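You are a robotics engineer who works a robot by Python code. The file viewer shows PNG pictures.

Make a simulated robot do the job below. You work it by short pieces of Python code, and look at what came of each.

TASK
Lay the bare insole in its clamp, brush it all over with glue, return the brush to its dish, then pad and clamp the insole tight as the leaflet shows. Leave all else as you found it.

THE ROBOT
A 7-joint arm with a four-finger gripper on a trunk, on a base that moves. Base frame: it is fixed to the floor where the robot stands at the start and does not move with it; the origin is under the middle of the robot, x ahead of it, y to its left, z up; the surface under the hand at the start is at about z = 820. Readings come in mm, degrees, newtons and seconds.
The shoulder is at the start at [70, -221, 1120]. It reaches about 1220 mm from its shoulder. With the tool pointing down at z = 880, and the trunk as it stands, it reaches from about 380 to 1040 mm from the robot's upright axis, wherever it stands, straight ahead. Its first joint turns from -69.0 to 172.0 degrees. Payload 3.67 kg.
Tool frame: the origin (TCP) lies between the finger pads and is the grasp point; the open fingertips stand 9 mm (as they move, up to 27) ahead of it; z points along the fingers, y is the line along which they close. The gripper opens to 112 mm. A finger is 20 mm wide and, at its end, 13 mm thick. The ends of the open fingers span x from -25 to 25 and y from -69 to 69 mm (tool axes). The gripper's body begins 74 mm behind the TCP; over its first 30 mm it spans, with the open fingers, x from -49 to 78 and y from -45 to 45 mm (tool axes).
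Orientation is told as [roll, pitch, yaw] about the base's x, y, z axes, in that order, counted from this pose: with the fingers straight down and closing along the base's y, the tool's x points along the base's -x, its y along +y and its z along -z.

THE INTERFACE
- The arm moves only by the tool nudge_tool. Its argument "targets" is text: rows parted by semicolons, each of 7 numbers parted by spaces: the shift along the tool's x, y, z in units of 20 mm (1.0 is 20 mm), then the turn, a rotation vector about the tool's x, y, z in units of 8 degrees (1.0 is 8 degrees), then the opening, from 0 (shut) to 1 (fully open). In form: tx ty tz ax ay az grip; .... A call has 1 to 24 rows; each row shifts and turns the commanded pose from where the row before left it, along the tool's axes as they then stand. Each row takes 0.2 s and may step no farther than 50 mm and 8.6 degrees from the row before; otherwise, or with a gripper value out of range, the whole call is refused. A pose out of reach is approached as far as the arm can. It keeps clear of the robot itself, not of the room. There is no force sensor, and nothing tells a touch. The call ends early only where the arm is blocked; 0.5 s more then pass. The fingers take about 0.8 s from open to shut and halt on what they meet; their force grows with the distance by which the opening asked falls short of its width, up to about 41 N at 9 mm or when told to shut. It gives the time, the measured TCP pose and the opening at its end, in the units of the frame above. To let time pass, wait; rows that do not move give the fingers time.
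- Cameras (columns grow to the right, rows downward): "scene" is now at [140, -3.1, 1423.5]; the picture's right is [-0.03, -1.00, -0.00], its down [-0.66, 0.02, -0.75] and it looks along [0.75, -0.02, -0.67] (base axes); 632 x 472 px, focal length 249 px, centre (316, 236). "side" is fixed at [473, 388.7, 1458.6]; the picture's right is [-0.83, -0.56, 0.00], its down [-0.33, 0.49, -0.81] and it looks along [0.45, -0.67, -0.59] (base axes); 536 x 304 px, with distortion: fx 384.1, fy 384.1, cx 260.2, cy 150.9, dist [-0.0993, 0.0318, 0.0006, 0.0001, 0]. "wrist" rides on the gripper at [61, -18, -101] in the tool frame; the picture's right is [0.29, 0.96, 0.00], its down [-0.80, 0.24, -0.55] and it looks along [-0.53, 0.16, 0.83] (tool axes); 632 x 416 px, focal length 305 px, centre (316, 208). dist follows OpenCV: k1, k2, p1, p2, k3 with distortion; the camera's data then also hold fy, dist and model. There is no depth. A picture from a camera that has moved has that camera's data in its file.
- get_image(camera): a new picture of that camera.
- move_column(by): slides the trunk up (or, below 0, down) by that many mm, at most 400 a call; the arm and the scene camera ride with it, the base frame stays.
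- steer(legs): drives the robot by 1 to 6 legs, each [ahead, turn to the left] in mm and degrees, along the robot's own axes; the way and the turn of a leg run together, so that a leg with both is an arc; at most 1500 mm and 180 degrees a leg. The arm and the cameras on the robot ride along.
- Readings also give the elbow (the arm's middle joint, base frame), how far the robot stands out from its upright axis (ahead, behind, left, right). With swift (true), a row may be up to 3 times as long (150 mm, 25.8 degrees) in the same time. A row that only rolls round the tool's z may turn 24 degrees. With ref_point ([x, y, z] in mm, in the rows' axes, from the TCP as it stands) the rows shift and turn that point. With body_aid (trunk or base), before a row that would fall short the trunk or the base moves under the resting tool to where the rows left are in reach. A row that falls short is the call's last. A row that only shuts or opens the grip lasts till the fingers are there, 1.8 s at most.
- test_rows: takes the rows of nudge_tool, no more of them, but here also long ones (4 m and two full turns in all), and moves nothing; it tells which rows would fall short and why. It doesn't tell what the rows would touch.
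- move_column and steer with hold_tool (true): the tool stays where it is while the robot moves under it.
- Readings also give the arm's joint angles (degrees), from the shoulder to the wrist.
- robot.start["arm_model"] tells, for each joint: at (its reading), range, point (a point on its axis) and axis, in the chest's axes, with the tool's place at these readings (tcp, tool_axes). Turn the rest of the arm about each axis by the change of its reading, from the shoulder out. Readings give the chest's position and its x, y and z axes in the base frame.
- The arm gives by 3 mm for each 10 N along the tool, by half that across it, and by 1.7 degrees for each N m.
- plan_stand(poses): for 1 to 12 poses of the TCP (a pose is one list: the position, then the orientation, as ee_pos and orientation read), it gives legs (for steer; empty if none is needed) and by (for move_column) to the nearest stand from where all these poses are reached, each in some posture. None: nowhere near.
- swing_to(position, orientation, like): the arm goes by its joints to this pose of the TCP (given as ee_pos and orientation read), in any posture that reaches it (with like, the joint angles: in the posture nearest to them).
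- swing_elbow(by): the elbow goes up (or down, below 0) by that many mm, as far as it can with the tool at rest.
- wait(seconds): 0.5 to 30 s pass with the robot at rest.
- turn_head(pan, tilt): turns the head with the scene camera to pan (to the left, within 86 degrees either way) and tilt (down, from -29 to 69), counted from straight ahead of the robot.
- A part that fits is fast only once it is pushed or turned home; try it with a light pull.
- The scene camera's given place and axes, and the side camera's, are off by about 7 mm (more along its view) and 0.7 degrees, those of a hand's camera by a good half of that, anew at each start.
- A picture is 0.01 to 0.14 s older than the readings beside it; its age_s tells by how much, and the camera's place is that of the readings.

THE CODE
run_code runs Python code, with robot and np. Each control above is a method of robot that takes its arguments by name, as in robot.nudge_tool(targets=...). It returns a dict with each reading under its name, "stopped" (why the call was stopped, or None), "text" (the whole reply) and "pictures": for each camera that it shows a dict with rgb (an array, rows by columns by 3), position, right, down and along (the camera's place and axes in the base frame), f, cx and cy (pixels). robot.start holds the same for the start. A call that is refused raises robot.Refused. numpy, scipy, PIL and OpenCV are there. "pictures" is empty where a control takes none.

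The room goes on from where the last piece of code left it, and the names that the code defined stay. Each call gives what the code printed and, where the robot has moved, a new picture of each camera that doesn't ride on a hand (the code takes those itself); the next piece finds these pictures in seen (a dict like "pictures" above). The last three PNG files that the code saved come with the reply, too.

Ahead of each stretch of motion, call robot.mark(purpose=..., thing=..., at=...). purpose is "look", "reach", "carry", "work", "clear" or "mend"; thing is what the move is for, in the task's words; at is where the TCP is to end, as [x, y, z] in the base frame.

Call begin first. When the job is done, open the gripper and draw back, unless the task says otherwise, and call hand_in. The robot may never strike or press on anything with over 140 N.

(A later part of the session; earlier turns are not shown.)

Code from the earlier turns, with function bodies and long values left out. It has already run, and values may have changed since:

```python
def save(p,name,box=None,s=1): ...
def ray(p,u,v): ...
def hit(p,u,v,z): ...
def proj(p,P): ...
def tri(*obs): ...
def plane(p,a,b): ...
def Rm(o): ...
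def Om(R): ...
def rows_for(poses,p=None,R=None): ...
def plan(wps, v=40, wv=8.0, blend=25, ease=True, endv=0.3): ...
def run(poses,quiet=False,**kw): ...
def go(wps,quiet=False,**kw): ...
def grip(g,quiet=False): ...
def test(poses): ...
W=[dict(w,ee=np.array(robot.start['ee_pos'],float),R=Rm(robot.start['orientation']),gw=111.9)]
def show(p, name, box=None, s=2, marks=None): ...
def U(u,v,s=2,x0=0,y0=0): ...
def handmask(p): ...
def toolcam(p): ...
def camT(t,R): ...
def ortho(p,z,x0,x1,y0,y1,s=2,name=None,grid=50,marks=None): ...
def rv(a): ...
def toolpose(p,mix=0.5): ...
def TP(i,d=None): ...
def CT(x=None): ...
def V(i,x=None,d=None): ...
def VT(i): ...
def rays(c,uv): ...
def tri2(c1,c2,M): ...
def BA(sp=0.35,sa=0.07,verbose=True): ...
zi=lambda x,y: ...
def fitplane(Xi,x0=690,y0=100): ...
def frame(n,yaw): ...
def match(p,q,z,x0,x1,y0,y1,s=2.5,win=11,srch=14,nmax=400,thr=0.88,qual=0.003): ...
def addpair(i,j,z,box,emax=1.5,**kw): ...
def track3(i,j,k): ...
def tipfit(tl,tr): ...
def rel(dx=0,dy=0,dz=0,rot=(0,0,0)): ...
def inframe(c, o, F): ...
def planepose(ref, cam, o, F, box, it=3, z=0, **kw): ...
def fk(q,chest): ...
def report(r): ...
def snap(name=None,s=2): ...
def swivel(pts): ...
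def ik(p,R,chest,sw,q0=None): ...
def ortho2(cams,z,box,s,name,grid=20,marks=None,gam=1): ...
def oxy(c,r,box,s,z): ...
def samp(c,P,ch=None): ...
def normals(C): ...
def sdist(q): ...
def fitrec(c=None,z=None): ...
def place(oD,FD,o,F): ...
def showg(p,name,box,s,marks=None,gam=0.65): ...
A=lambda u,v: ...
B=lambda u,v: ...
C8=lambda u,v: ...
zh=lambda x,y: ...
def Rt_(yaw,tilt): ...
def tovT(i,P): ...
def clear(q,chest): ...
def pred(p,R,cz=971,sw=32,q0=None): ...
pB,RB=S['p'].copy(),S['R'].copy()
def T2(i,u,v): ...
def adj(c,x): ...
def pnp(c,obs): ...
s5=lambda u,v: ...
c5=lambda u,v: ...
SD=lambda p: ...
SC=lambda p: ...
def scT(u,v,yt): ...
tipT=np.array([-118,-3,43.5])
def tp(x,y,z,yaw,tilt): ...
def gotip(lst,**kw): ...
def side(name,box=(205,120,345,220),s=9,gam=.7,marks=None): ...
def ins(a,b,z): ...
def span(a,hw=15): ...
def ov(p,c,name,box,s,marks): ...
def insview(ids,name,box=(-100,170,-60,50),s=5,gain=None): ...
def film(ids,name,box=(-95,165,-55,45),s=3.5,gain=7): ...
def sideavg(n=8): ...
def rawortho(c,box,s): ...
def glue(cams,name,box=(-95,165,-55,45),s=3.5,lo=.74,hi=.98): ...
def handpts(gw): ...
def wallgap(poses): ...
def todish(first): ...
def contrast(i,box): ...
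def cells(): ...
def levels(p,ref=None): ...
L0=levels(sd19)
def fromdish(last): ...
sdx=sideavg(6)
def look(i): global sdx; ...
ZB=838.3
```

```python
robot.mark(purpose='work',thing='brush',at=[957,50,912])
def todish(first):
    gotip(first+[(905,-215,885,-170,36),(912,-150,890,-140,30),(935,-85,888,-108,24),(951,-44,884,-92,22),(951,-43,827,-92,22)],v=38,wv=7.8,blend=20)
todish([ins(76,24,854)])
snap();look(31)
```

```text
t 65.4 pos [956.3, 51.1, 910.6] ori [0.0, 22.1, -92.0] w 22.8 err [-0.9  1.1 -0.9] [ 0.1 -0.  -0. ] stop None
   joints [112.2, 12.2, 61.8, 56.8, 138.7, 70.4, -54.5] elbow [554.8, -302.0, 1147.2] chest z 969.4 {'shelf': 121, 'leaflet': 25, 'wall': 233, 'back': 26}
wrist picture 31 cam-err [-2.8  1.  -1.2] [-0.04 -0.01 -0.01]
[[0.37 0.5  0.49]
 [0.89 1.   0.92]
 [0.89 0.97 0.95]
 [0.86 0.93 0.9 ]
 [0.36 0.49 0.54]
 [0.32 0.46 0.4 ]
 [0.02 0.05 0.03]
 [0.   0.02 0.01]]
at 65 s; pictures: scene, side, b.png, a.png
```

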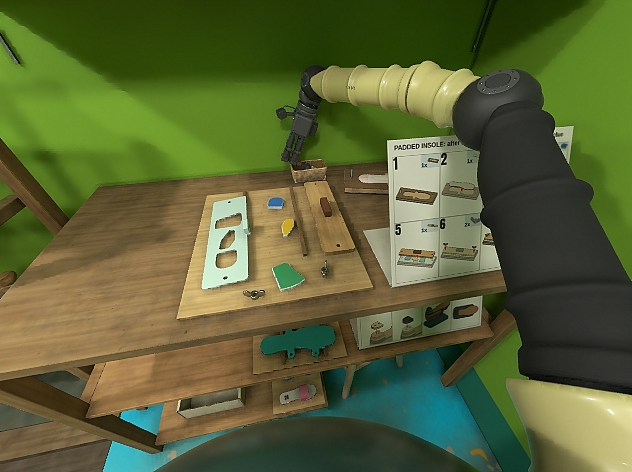

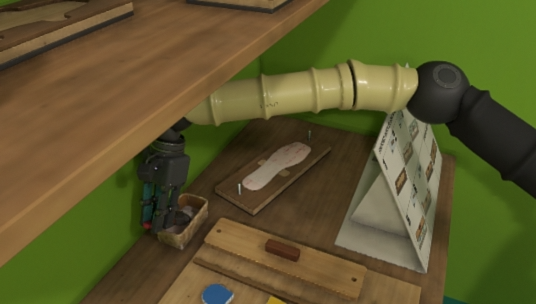

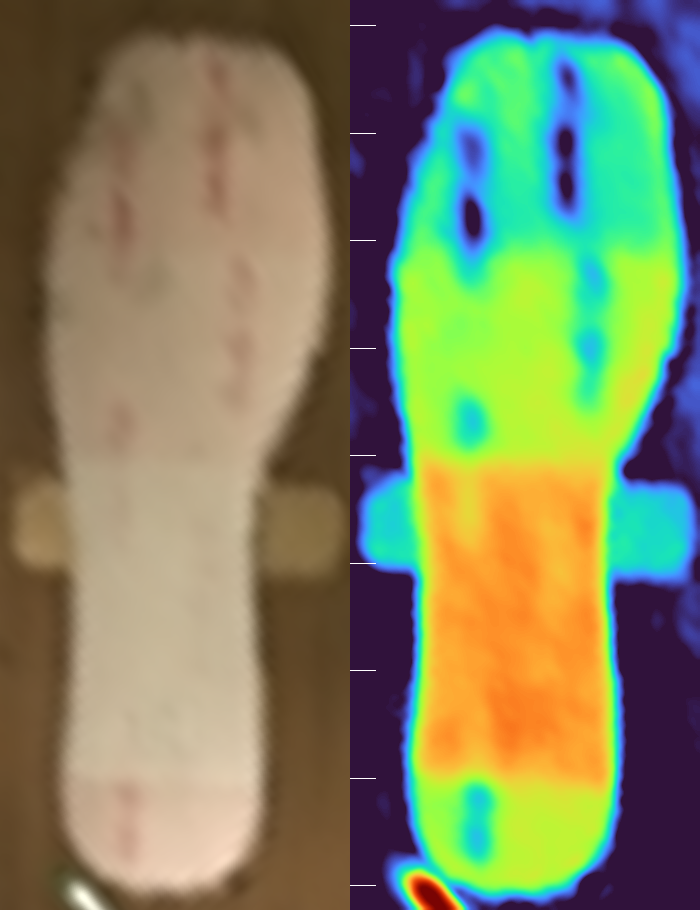

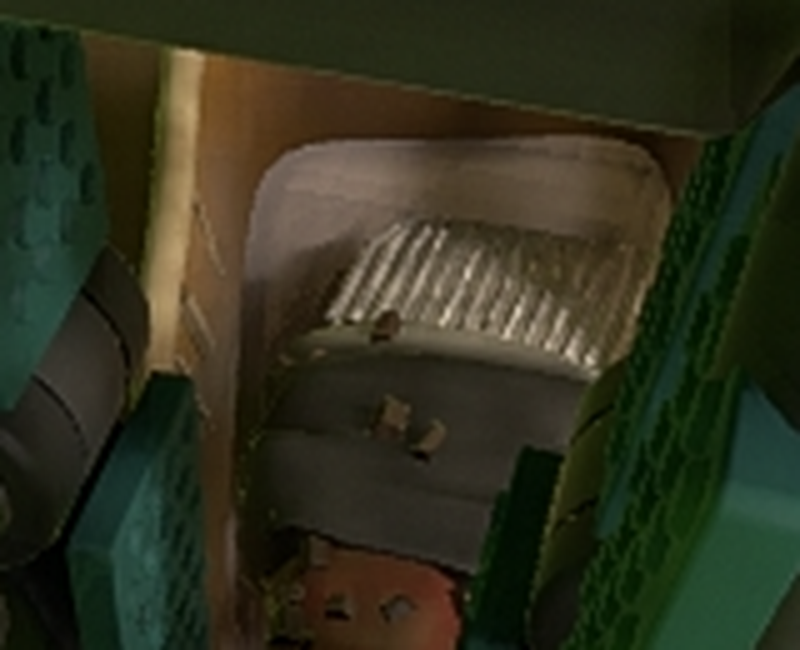

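```python
robot.mark(purpose='work',thing='insole',at=[975,-400,948])
def fromdish(last):
    gotip([(951,-44,884,-92,22),(935,-85,888,-108,24),(912,-150,890,-140,30),(898,-200,886,-172,36)]+last,v=38,wv=7.8,blend=20)
ZB=838.0
fromdish([ins(-72,-20,858),ins(-77,-21,845)])
gotip([ins(-77,-20,ZB),ins(-77,24,ZB),ins(-68,22,850)],v=16,blend=4)
gotip([ins(56,-37,850),ins(65,-38,844)],v=40,blend=10)
snap();look(32)
```

```text
t 69.6 pos [937.2, -195.3, 953.8] ori [-0.4, 40.0, 175.1] w 22.8 err [-1.7  0.3 -0.4] [ 0.31 -0.03  0.36] stop None
   joints [144.9, 7.8, 12.4, 92.9, 125.0, 20.6, 52.6] elbow [394.5, -284.7, 1371.3] chest z 970.6 {'shelf': 63, 'leaflet': 97, 'wall': 286, 'back': 204}
t 71.4 pos [979.1, -207.2, 958.8] ori [-0.2, 40.0, 175.1] w 22.8 err [-2.1 -0.  -0.4] [ 0.15 -0.01  0.23] stop None
   joints [140.8, 9.9, 14.8, 85.6, 127.0, 24.3, 47.1] elbow [423.2, -301.0, 1349.5] chest z 970.8 {'shelf': 51, 'leaflet': 110, 'wall': 265, 'back': 165}
t 73.1 pos [913.0, -333.3, 953.5] ori [0.1, 39.8, 175.1] w 22.8 err [-0.2  3.   0.3] [-0.06  0.21  0.04] stop None
   joints [147.8, 19.8, 8.6, 95.8, 121.0, 20.5, 44.6] elbow [362.9, -392.6, 1365.9] chest z 970.8 {'shelf': 93, 'leaflet': 72, 'wall': 180, 'back': 249}
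wrist picture 32 cam-err [-0.1  4.3 -0.9] [-0.06  0.47  0.03]
[[ 0.36  0.48  0.46]
 [ 0.87  0.97  0.89]
 [ 0.84  0.92  0.92]
 [ 0.81  0.83  0.76]
 [ 0.3   0.38  0.48]
 [ 0.38  1.04  1.07]
 [ 0.82  0.87 -0.02]
 [ 0.08  0.01 -0.05]]
at 73 s; pictures: scene, side, b.png, a.png
```

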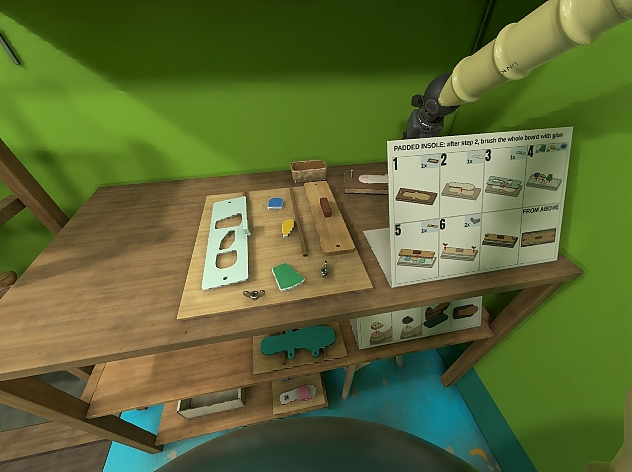

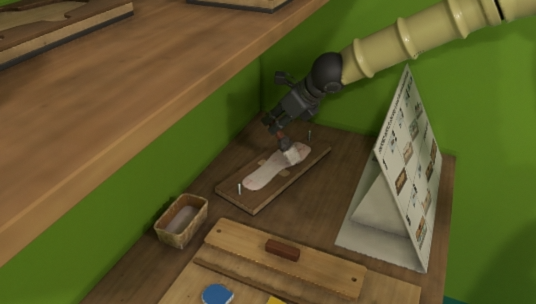

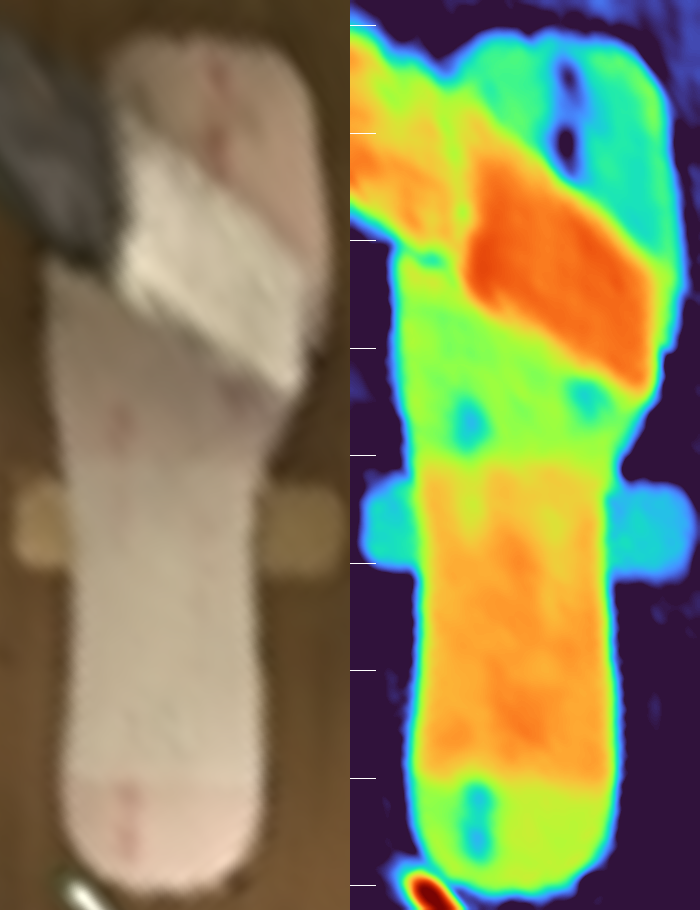

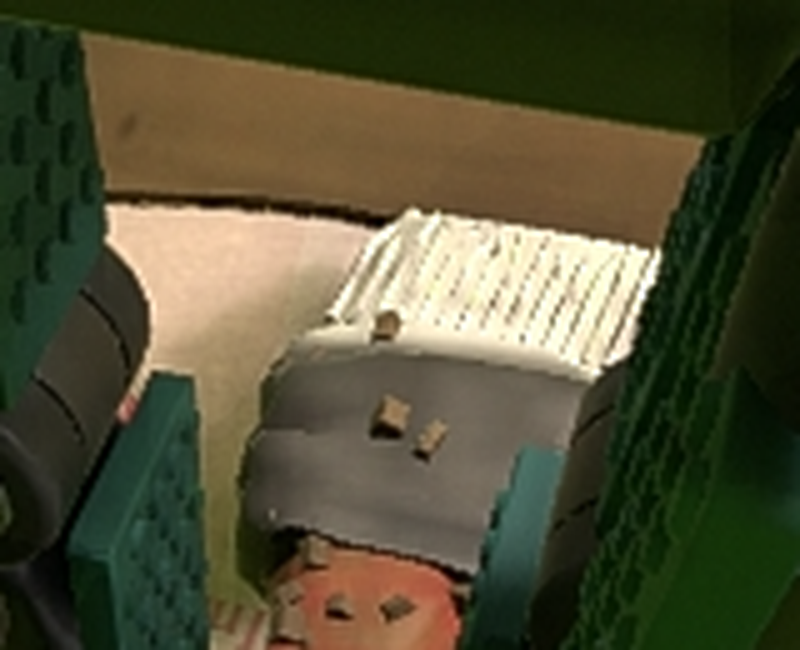

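```python
gotip([ins(58,-38,836.4),ins(58,29,836.9),ins(54,27,835.0),ins(54,-36,834.8)],v=18,blend=4)
snap();look(33)
```

```text
t 75.3 pos [917.1, -324.4, 946.6] ori [0.0, 40.0, 175.0] w 22.8 err [1.2 1.  2.6] [ 0.  0. -0.] stop None
   joints [147.0, 18.2, 8.1, 95.8, 120.7, 18.9, 46.3] elbow [370.2, -377.2, 1367.6] chest z 970.9 {'shelf': 94, 'leaflet': 69, 'wall': 193, 'back': 245}
wrist picture 33 cam-err [1.1 4.  3.1] [-0.06  0.04 -0.05]
[[ 0.35  0.5   0.49]
 [ 0.88  0.97  0.91]
 [ 0.85  0.94  0.93]
 [ 0.8   0.82  0.73]
 [ 0.37  0.83  0.98]
 [ 0.86  1.01  0.84]
 [ 0.69  0.06 -0.06]
 [-0.06 -0.02 -0.03]]
at 75 s; pictures: scene, side, b.png, a.png
```

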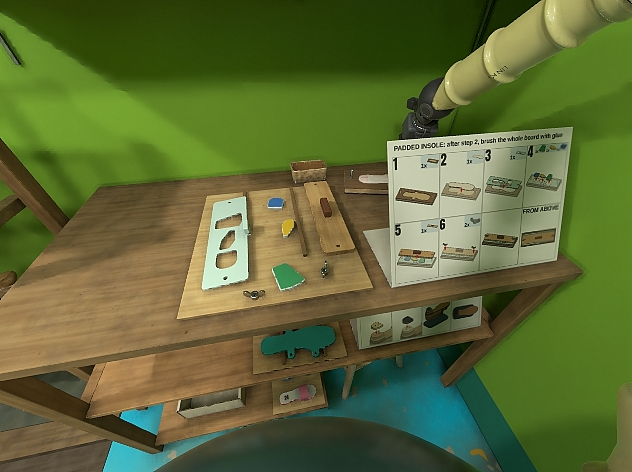

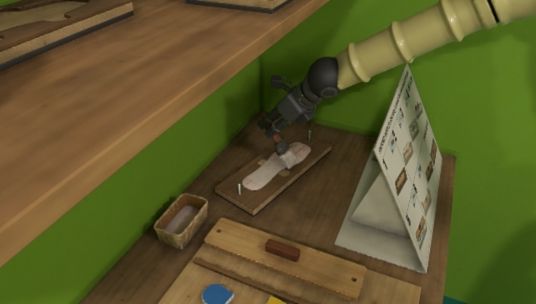

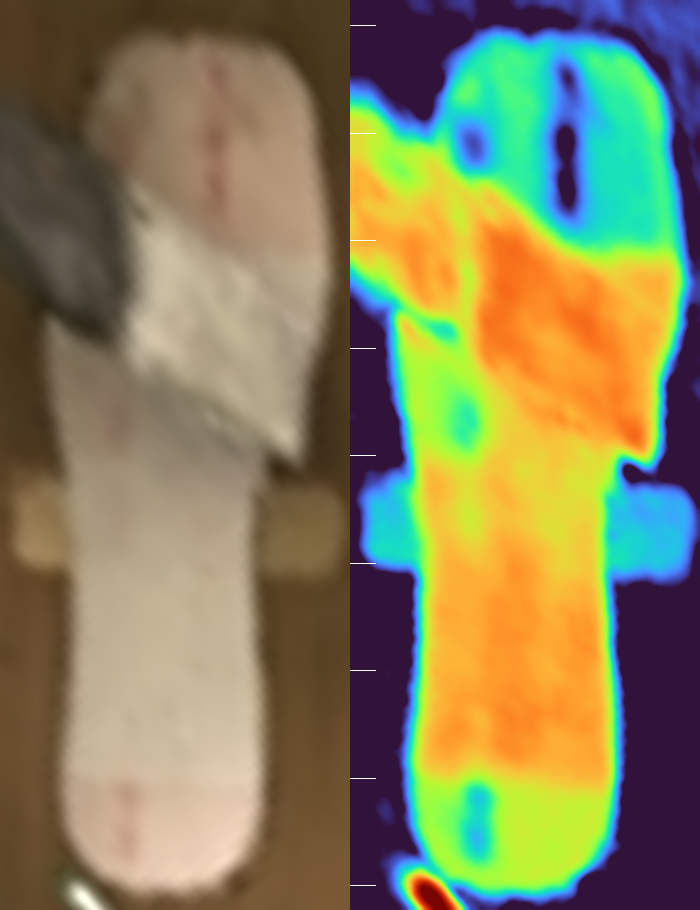

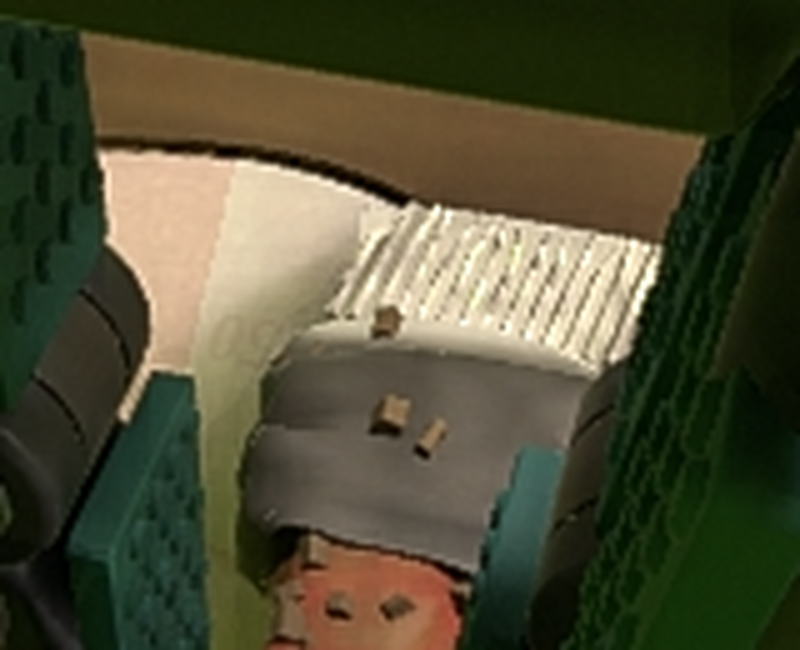

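```python
gotip([ins(50,-25,844),ins(48,8,843),ins(48,14,835.6),ins(48,36,836.0),ins(62,37,835.6),ins(80,34,843),ins(108,33,842),ins(111,31,834.3),ins(111,-37,834.3),ins(113,-37,835.6),ins(113,30,835.8)],v=19,blend=4)
snap();look(34)
```

```text
t 79.1 pos [977.3, -386.9, 944.8] ori [-0.1, 39.6, 174.9] w 22.8 err [-0.9  1.5 -0.2] [ 0.11  0.39 -0.04] stop None
   joints [139.9, 25.8, 14.4, 83.4, 123.4, 26.2, 34.1] elbow [400.6, -440.9, 1308.0] chest z 970.1 {'shelf': 90, 'leaflet': 75, 'wall': 123, 'back': 193}
wrist picture 34 cam-err [-1.   2.  -0.9] [ 0.03  0.54 -0.18]
[[0.38 0.48 0.48]
 [0.89 0.97 0.91]
 [0.87 0.95 0.95]
 [0.84 0.91 0.88]
 [0.86 0.91 0.94]
 [0.79 0.88 0.9 ]
 [0.52 0.88 0.33]
 [0.25 0.27 0.31]]
at 79 s; pictures: scene, side, b.png, a.png
```

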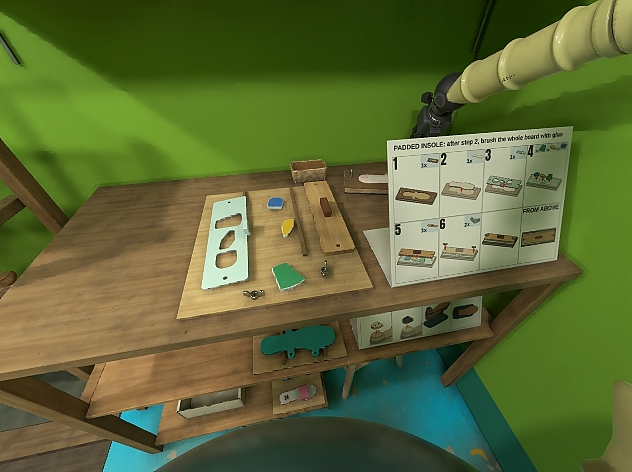

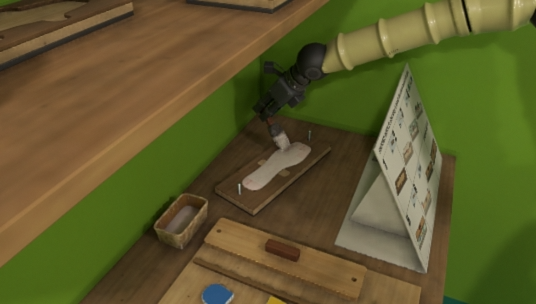

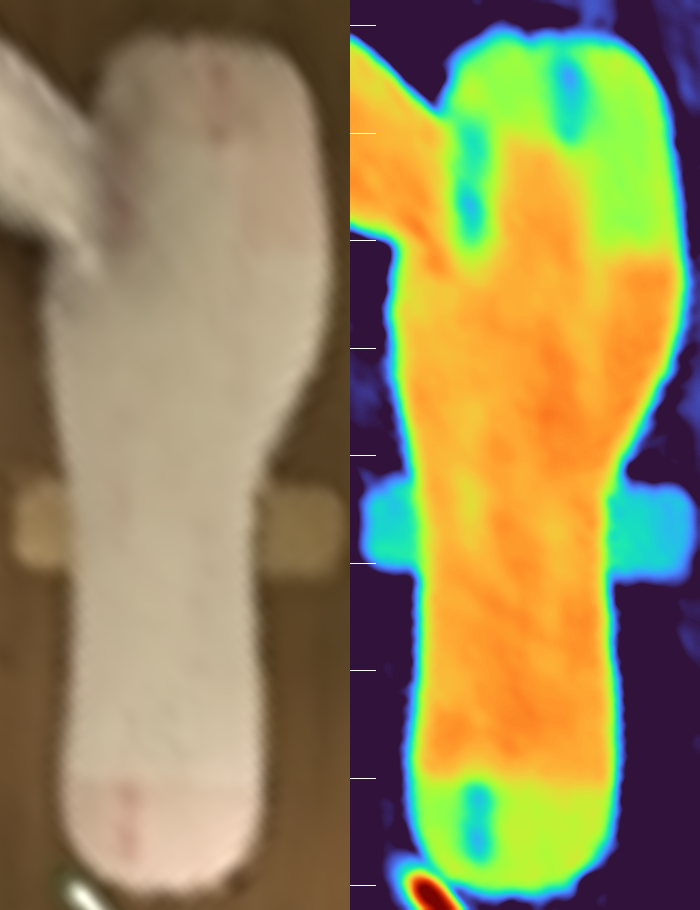

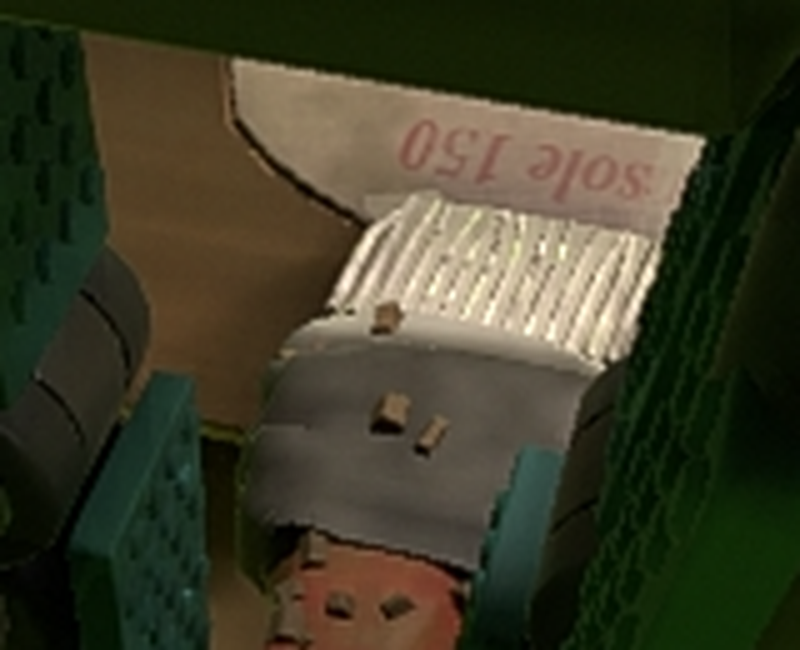

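```python
gotip([ins(120,27,833.4),ins(120,-38,833.4),ins(126,-37,834.6),ins(126,24,834.9)],v=18,blend=4)
snap();look(35)
```

```text
t 81.5 pos [972.0, -398.8, 944.5] ori [0.0, 39.6, 175.0] w 22.8 err [0.6 2.2 0.4] [ 0.03  0.4  -0.  ] stop None
   joints [140.6, 27.1, 14.0, 84.3, 122.3, 26.1, 34.1] elbow [395.7, -446.9, 1310.5] chest z 970.6 {'shelf': 95, 'leaflet': 71, 'wall': 113, 'back': 203}
wrist picture 35 cam-err [-1.5  2.5 -0.8] [ 0.01  0.51 -0.13]
[[0.37 0.48 0.46]
 [0.89 0.98 0.91]
 [0.88 0.93 0.93]
 [0.85 0.91 0.89]
 [0.89 0.93 0.94]
 [0.81 0.9  0.9 ]
 [0.86 0.9  0.33]
 [0.52 0.33 0.43]]
at 82 s; pictures: scene, side, b.png, a.png
```

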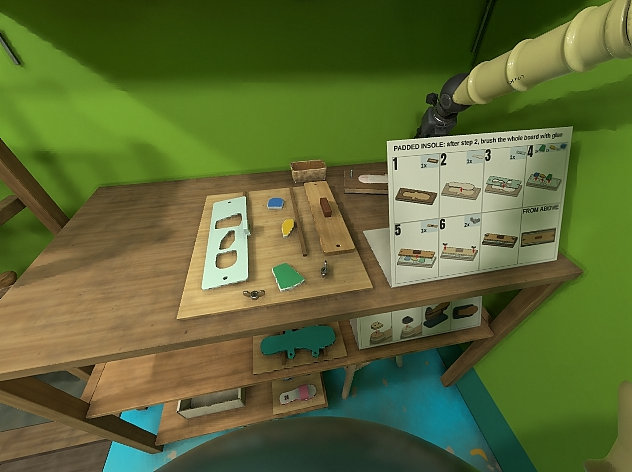

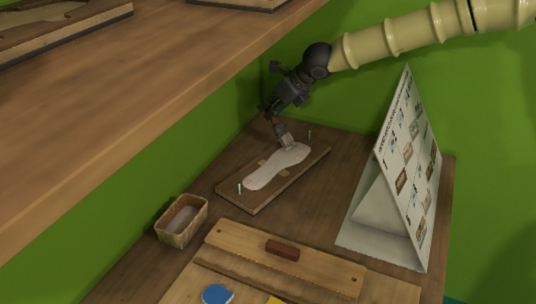

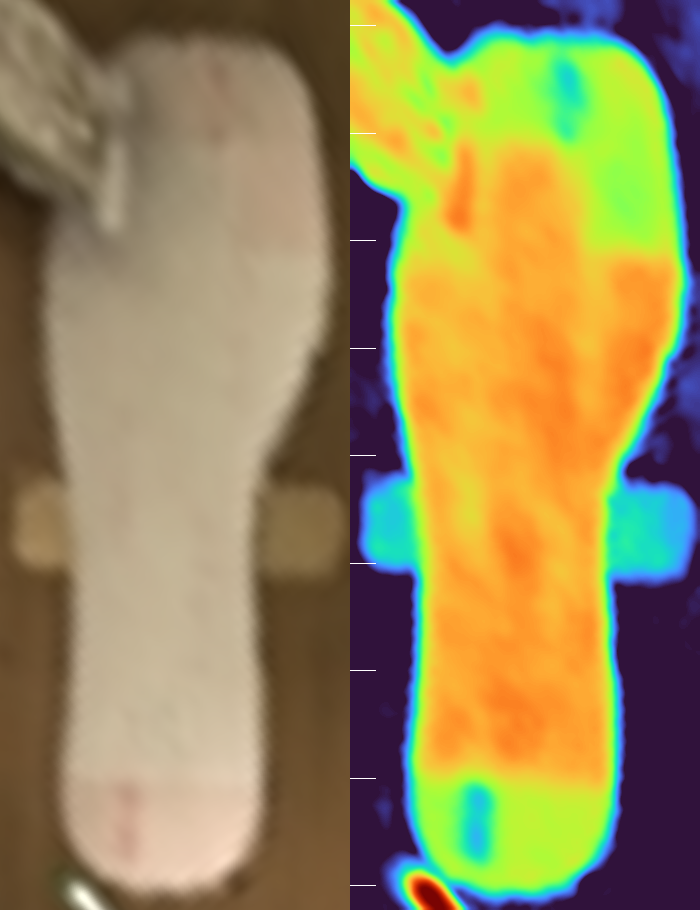

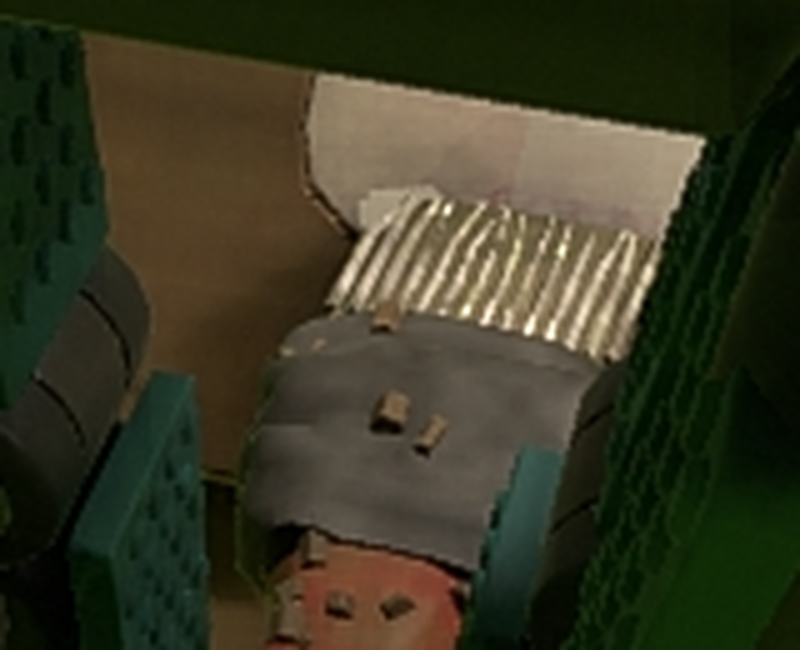

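```python
robot.mark(purpose='work',thing='brush',at=[957,50,911])
gotip([ins(116,20,850),(905,-215,882,-170,36),(912,-150,887,-140,30),(935,-85,885,-108,24),(951,-44,881,-92,22),(951,-43,825.5,-92,22)],v=40,wv=7.8,blend=20)
snap();showg(W[36],'c.png',(270,50,430,180),5,gam=.8)
```

```text
t 85.7 pos [955.9, 50.8, 909.0] ori [-0.4, 22.1, -92.0] w 22.8 err [-1.3  0.8 -1. ] [0.11 0.37 0.15] stop None
   joints [112.1, 12.1, 61.6, 56.7, 139.2, 70.5, -54.8] elbow [554.2, -299.4, 1148.2] chest z 970.1 {'shelf': 121, 'leaflet': 24, 'wall': 233, 'back': 25}
wrist picture 36 cam-err [-1.3 -0.1 -0.7] [-0.07  0.25  0.12]
at 86 s; pictures: scene, side, c.png
```

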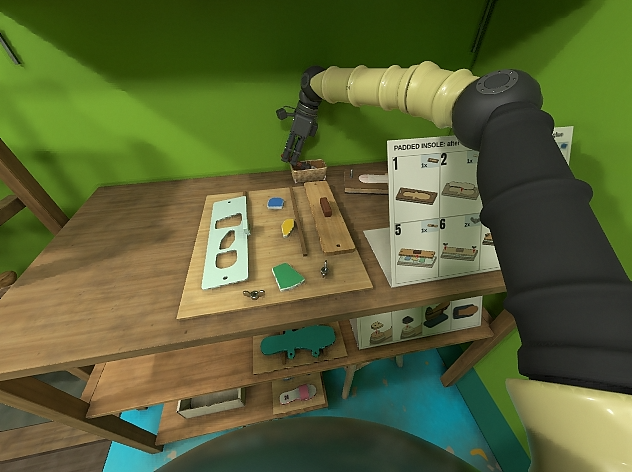

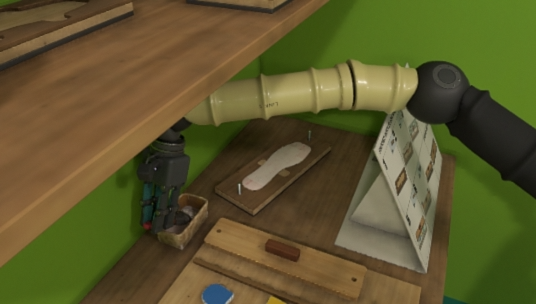

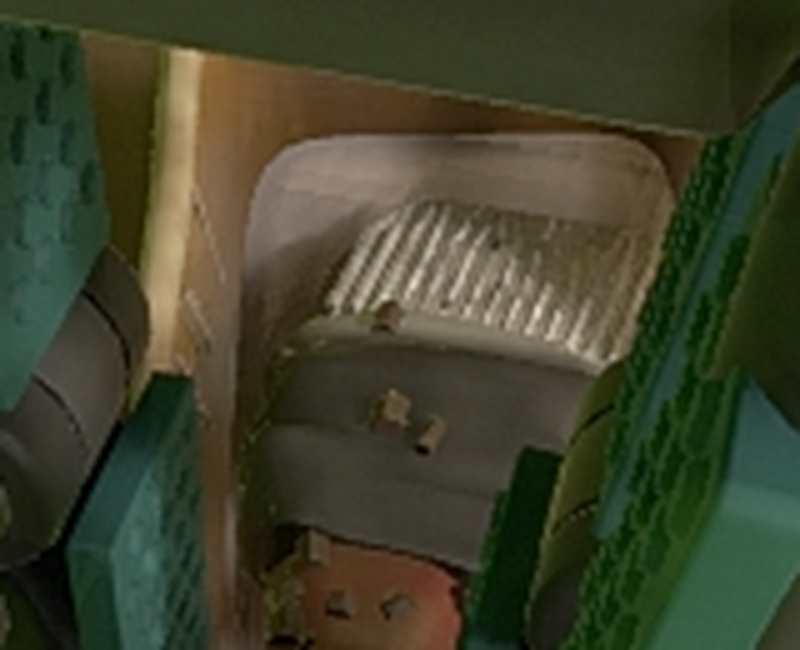

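```python
robot.mark(purpose='work',thing='insole',at=[930,-400,944])
gotip([(951,-44,881,-92,22),(935,-85,885,-108,24),(912,-150,887,-140,30),(898,-200,883,-172,36),ins(-72,-16,856),ins(-77,-18,842)],v=38,wv=7.8,blend=20)
gotip([ins(-77,-18,834.0),ins(-77,29,834.5),ins(-76,27,832.8),ins(-76,-18,832.8),ins(-68,-18,846)],v=16,blend=4)
gotip([ins(100,-34,846),ins(110,-35,841)],v=42,blend=10)
snap();look(37)
```

```text
t 89.4 pos [940.8, -193.3, 949.3] ori [-0.2, 39.7, 174.9] w 22.8 err [-1.1  2.5 -1.9] [0.18 0.29 0.03] stop None
   joints [144.3, 8.2, 13.2, 92.4, 123.2, 21.5, 54.1] elbow [398.9, -290.7, 1367.5] chest z 970.2 {'shelf': 63, 'leaflet': 96, 'wall': 283, 'back': 201}
t 91.5 pos [941.5, -202.9, 953.4] ori [-0.2, 39.7, 175.0] w 22.8 err [ 0.2  1.9 -1.8] [0.18 0.29 0.13] stop None
   joints [144.4, 9.3, 13.3, 92.2, 123.5, 22.0, 52.7] elbow [398.6, -294.3, 1368.7] chest z 970.5 {'shelf': 62, 'leaflet': 98, 'wall': 273, 'back': 201}
t 93.2 pos [913.8, -380.9, 949.1] ori [-0.2, 39.7, 175.0] w 22.8 err [ 0.3  0.5 -1.1] [0.18 0.29 0.13] stop None
   joints [147.5, 25.2, 9.0, 94.5, 119.1, 21.8, 41.0] elbow [357.5, -436.7, 1348.6] chest z 970.3 {'shelf': 105, 'leaflet': 61, 'wall': 132, 'back': 257}
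wrist picture 37 cam-err [-0.8  1.2 -1.1] [0.19 0.3  0.2 ]
[[0.83 0.91 0.91]
 [0.87 0.97 0.9 ]
 [0.88 0.94 0.94]
 [0.83 0.89 0.87]
 [0.84 0.92 0.9 ]
 [0.78 0.85 0.68]
 [0.95 0.83 1.05]
 [1.08 1.02 0.86]]
at 93 s; pictures: scene, side, b.png, a.png
```

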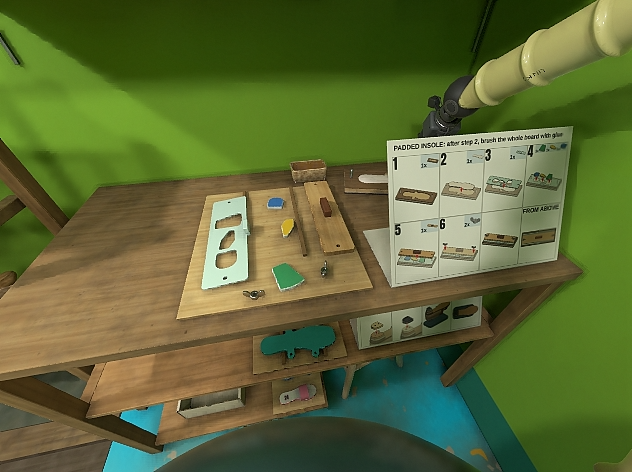

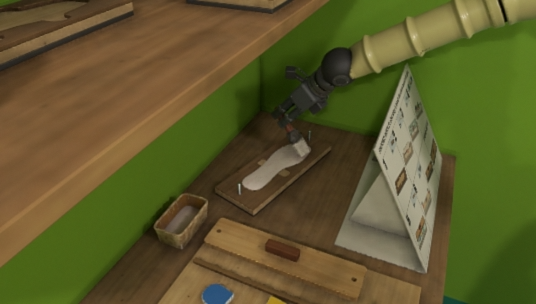

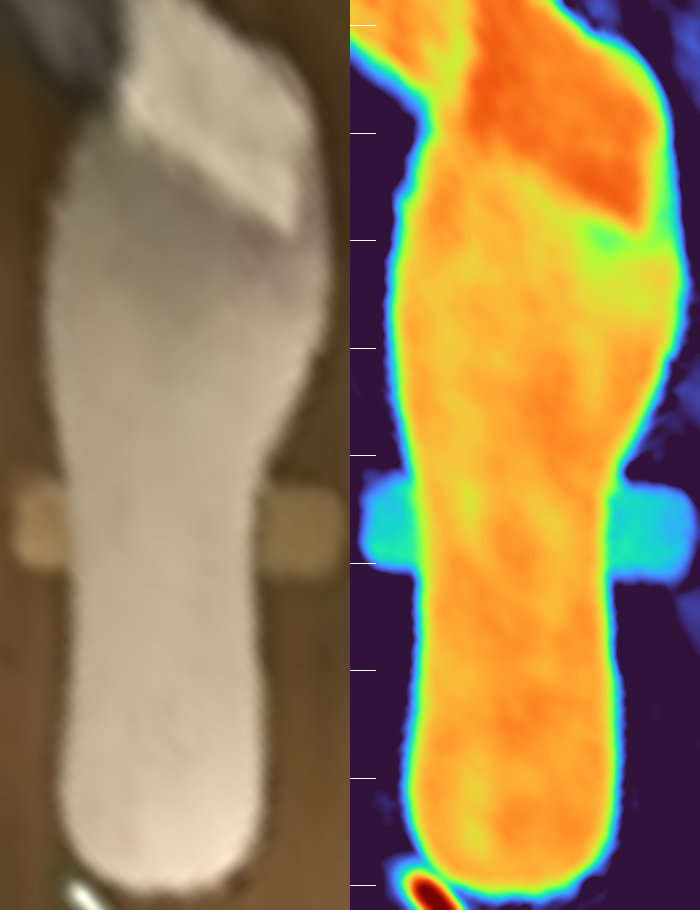

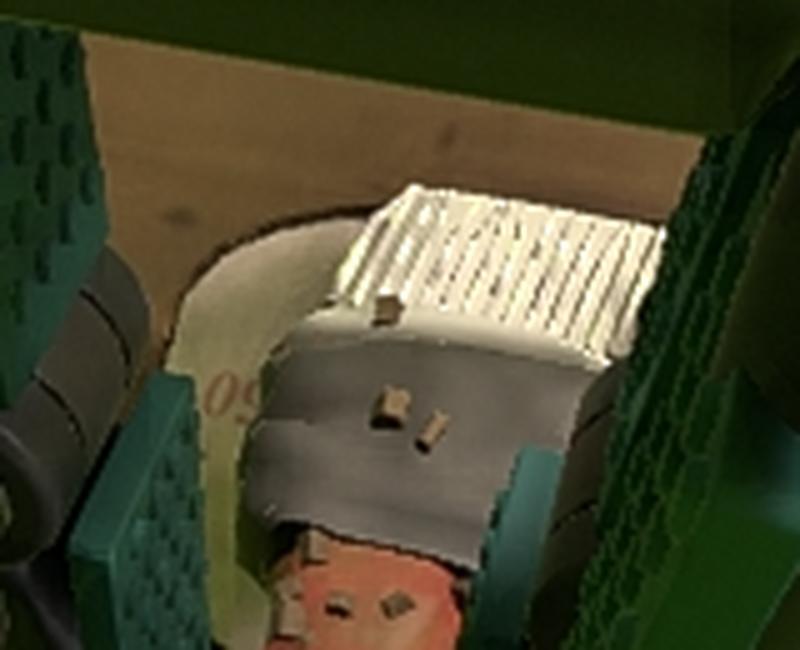

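```python
gotip([ins(108,-36,832.4),ins(110,-10,833.0),ins(116,-12,831.4),ins(118,-36,831.4),ins(130,-34,832.4),ins(130,24,832.8),ins(134,21,831.2),ins(134,-28,831.2),ins(120,-20,850),ins(70,10,858)],v=18,blend=4)
snap();look(38)
```

```text
t 97.0 pos [960.5, -343.5, 966.8] ori [-0.2, 39.7, 175.0] w 22.8 err [-0.3  0.7 -0.4] [0.18 0.29 0.13] stop None
   joints [143.0, 23.1, 14.4, 87.1, 122.2, 26.4, 39.0] elbow [387.5, -418.0, 1335.0] chest z 970.2 {'shelf': 75, 'leaflet': 92, 'wall': 149, 'back': 204}
wrist picture 38 cam-err [-0.6  0.5 -1. ] [0.14 0.32 0.05]
[[0.84 0.91 0.9 ]
 [0.89 0.97 0.9 ]
 [0.88 0.94 0.94]
 [0.81 0.89 0.9 ]
 [0.85 0.92 0.93]
 [0.86 0.9  0.9 ]
 [1.02 0.91 0.95]
 [1.02 0.96 1.06]]
at 97 s; pictures: scene, side, b.png, a.png
```

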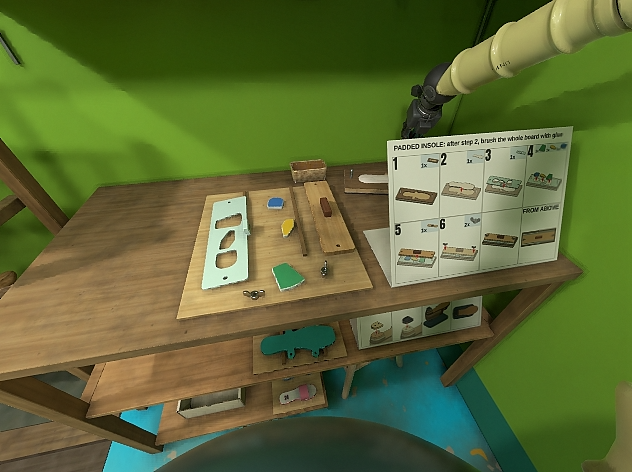

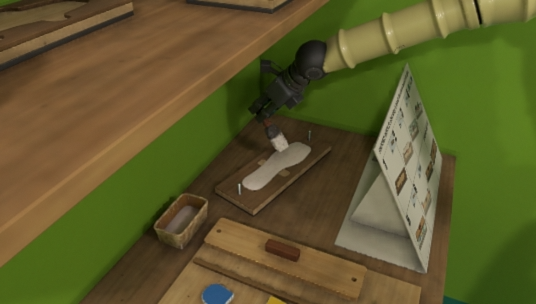

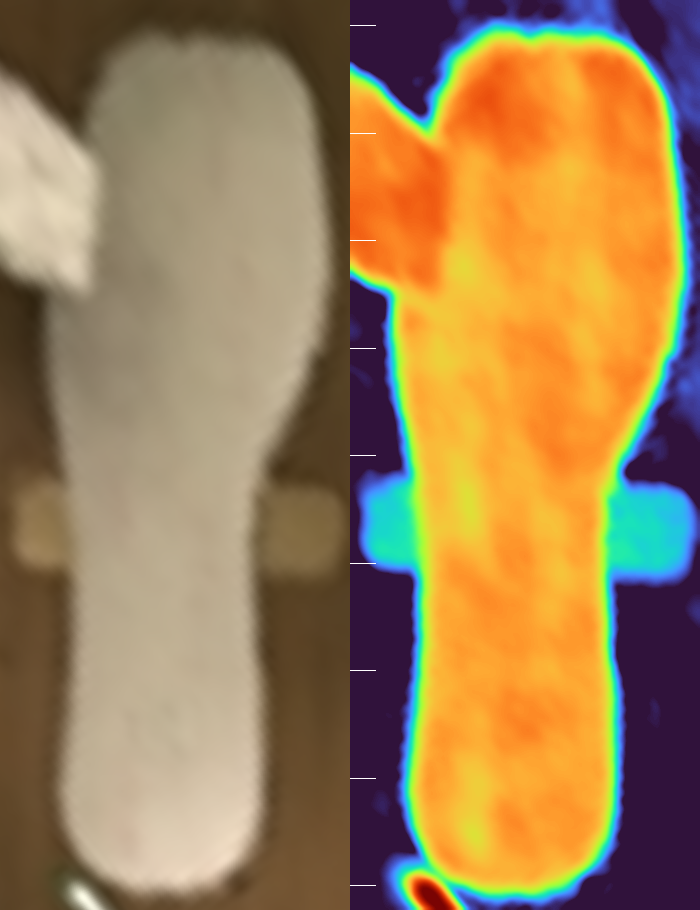

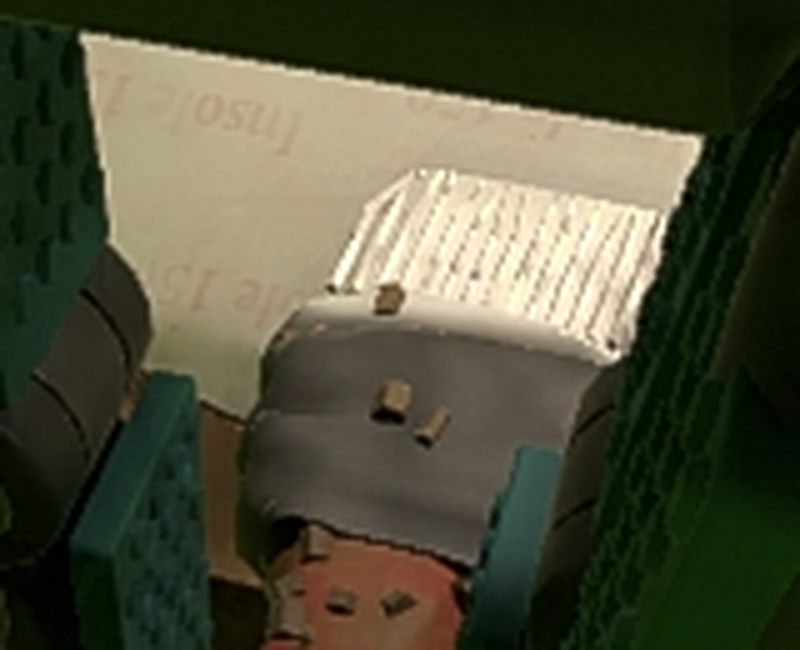

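```python
gp=pB+RB@np.array([0,0,20.])
def pred(p,R,cz=971,sw=32,q0=None,lim=139.5):
    q=ik(np.array(p,float),R,[0,0,cz],sw,q0)
    while q[4]>lim and sw<110: sw+=1;q=ik(np.array(p,float),R,[0,0,cz],sw,q)
    return np.round(q).astype(int).tolist(),sw,clear(q,[0,0,cz])
tip2=np.array([0,0,20.])+rv([0,-6.5,0])@(tipT-[0,0,20.]);print(tip2,'orig tip',pB+RB@tipT)
for yaw,tilt in ((-80.5,15),(-82,18),(-82,20),(-84,19)):
    R=Rt_(yaw,tilt);p=gp+[0,1,1.5]-R@np.array([0,0,20.]);print(yaw,tilt,np.round(p,1),np.round(p+R@tip2,1),pred(p,R,971,40))
```

```text
[-119.90175449   -3.           29.99095938] orig tip [955.3206858  -59.58408541 825.62916413]
-80.5 15 [941.3  43.2 899.7] [956.2 -63.8 839.7] ([114, 10, 58, 56, 139, 75, -65], 55, {'shelf': 111, 'leaflet': 37, 'wall': 256, 'back': 26})
-82 18 [941.3  42.2 899.4] [952.9 -62.  833.8] ([113, 11, 59, 57, 139, 74, -64], 57, {'shelf': 117, 'leaflet': 30, 'wall': 242, 'back': 27})
-82 20 [941.4  41.6 899.2] [952.7 -60.3 830. ] ([112, 12, 61, 58, 139, 73, -64], 59, {'shelf': 123, 'leaflet': 23, 'wall': 233, 'back': 28})
-84 19 [941.2  41.9 899.3] [949.  -61.5 831.9] ([113, 12, 60, 58, 139, 73, -62], 58, {'shelf': 119, 'leaflet': 28, 'wall': 235, 'back': 30})
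at 97 s; pictures: none, as the robot has not moved
```

```python
Rr=Rt_(-81.5,18.5);pr=gp+[-0.7,4,2.8]-Rr@np.array([0,0,20.])
robot.mark(purpose='carry',thing='brush',at=list(np.round(pr)))
wps=[(*tp(*a),None) for a in [(905,-215,880,-170,36),(912,-150,884,-140,30),(937,-85,882,-104,23)]]+[(pr+[-2,9,52],Rr,None),(pr+[-1,4,16],Rr,None),(pr,Rr,None)]
ps=plan(wps,v=36,wv=7.8,blend=20);print(wallgap(ps));print([np.round(p+R@tip2).tolist() for p,R,g in ps[-7:]])
run(ps)
snap('a.png')
```

```text
[70. 63. 56. 49. 41. 34. 29. 23. 21. 20. 21. 22. 18. 18. 22. 27. 31. 30.
 30.]
[[931.0, -99.0, 894.0], [938.0, -85.0, 892.0], [943.0, -72.0, 890.0], [949.0, -59.0, 886.0], [952.0, -52.0, 868.0], [953.0, -56.0, 844.0], [953.0, -58.0, 834.0]]
t 101.4 pos [938.1, 45.5, 900.7] ori [-0.2, 18.6, -81.5] w 22.8 err [-2.6  0.4  0.1] [0.07 0.2  0.06] stop None
   joints [111.6, 12.0, 62.5, 57.6, 136.7, 74.8, -63.1] elbow [556.3, -296.8, 1149.4] chest z 971.2 {'shelf': 125, 'leaflet': 21, 'wall': 234, 'back': 28}
wrist picture 39 cam-err [-2.3  0.4 -1.1] [-0.09  0.14  0.11]
at 101 s; pictures: scene, side, a.png
```

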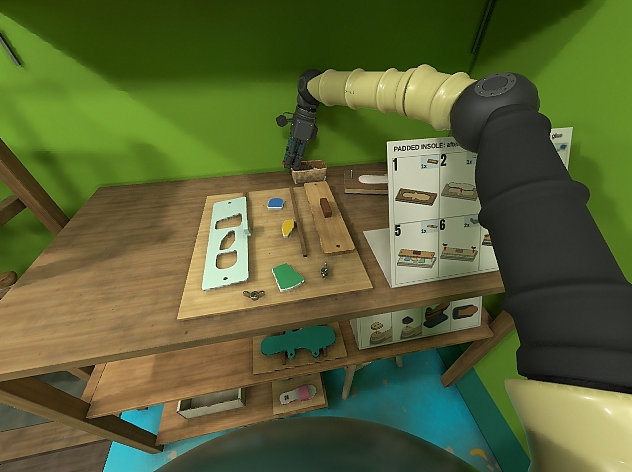

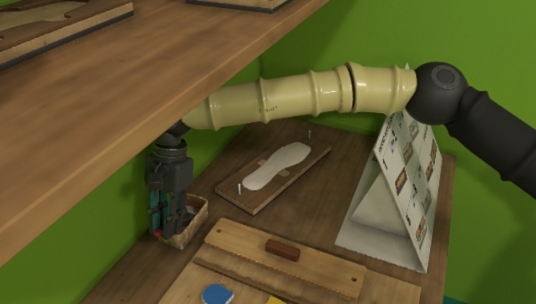

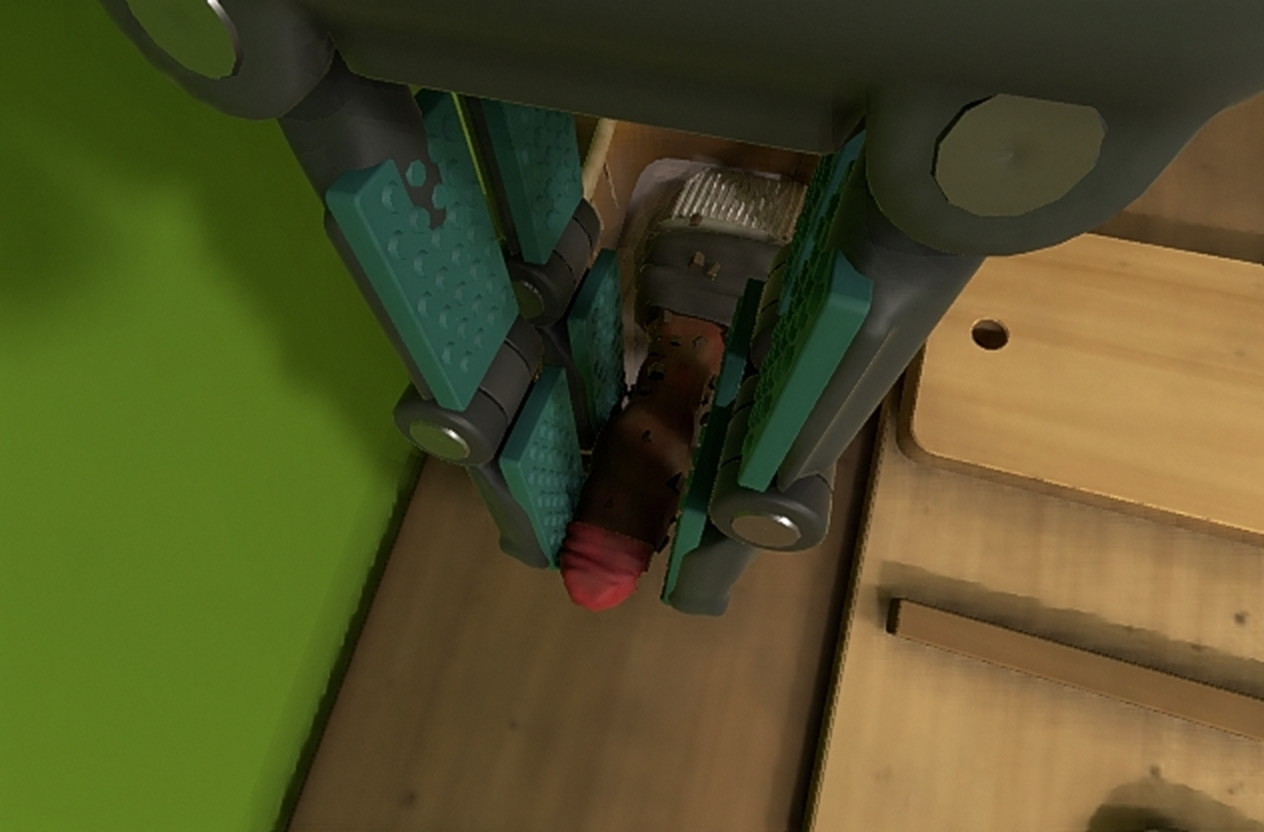

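```python
robot.mark(purpose='clear',thing='brush',at=[925,60,950])
grip(31/112)
p,R=rel(0,0,-32)
go([(p,R,None),([915,70,950],Rt_(-76,4),0.5)],v=25)
snap('a.png')
robot.mark(purpose='reach',thing='template',at=[655,165,870])
go([([740,170,955],[0,0,-12],0.85)],v=40)
snap('b.png')
go([([625,185,945],[0,0,10],0.85)],v=40)
snap('c.png')
```

```text
t 102.0 pos [938.5, 45.2, 899.7] ori [-0.3, 18.6, -81.5] w 30.9 err [-2.2  0.1 -0.9] [0.06 0.3  0.1 ] stop None
   joints [111.6, 11.9, 62.5, 57.4, 136.7, 74.8, -63.1] elbow [557.0, -296.3, 1142.9] chest z 971.2 {'shelf': 125, 'leaflet': 21, 'wall': 235, 'back': 28}
t 103.5 pos [914.3, 69.9, 951.2] ori [0.2, 4.1, -75.8] w 56.1 err [-0.7 -0.1  1.2] [ 0.15 -0.17  0.19] stop None
   joints [117.4, 5.9, 59.5, 57.1, 131.2, 82.6, -62.8] elbow [541.0, -243.0, 1194.1] chest z 971.2 {'shelf': 72, 'leaflet': 74, 'wall': 294, 'back': 47}
wrist picture 40 cam-err [-2.2 -0.3  0.9] [ 0.07 -0.15  0.17]
t 106.6 pos [739.3, 172.4, 952.4] ori [0.2, -0.1, -11.9] w 94.9 err [-0.7  2.4 -2.6] [ 0.17 -0.14  0.1 ] stop None
   joints [121.6, 7.3, 69.6, 82.2, 123.8, 80.7, -101.7] elbow [519.0, -253.9, 1232.5] chest z 970.7 {'shelf': 67, 'leaflet': 98, 'wall': 297, 'back': 205}
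wrist picture 41 cam-err [-0.5  0.3 -1.2] [ 0.14 -0.05  0.03]
t 108.1 pos [625.0, 184.5, 944.9] ori [0.2, 0.2, 10.1] w 94.9 err [ 0.  -0.5 -0.1] [0.16 0.23 0.1 ] stop None
   joints [123.2, 9.9, 74.5, 97.4, 122.1, 78.3, -110.5] elbow [510.3, -276.3, 1243.5] chest z 969.8 {'shelf': 98, 'leaflet': 108, 'wall': 279, 'back': 317}
wrist picture 42 cam-err [-1.1 -0.5 -0.2] [0.2  0.15 0.02]
at 108 s; pictures: scene, side, a.png, b.png, c.png
```

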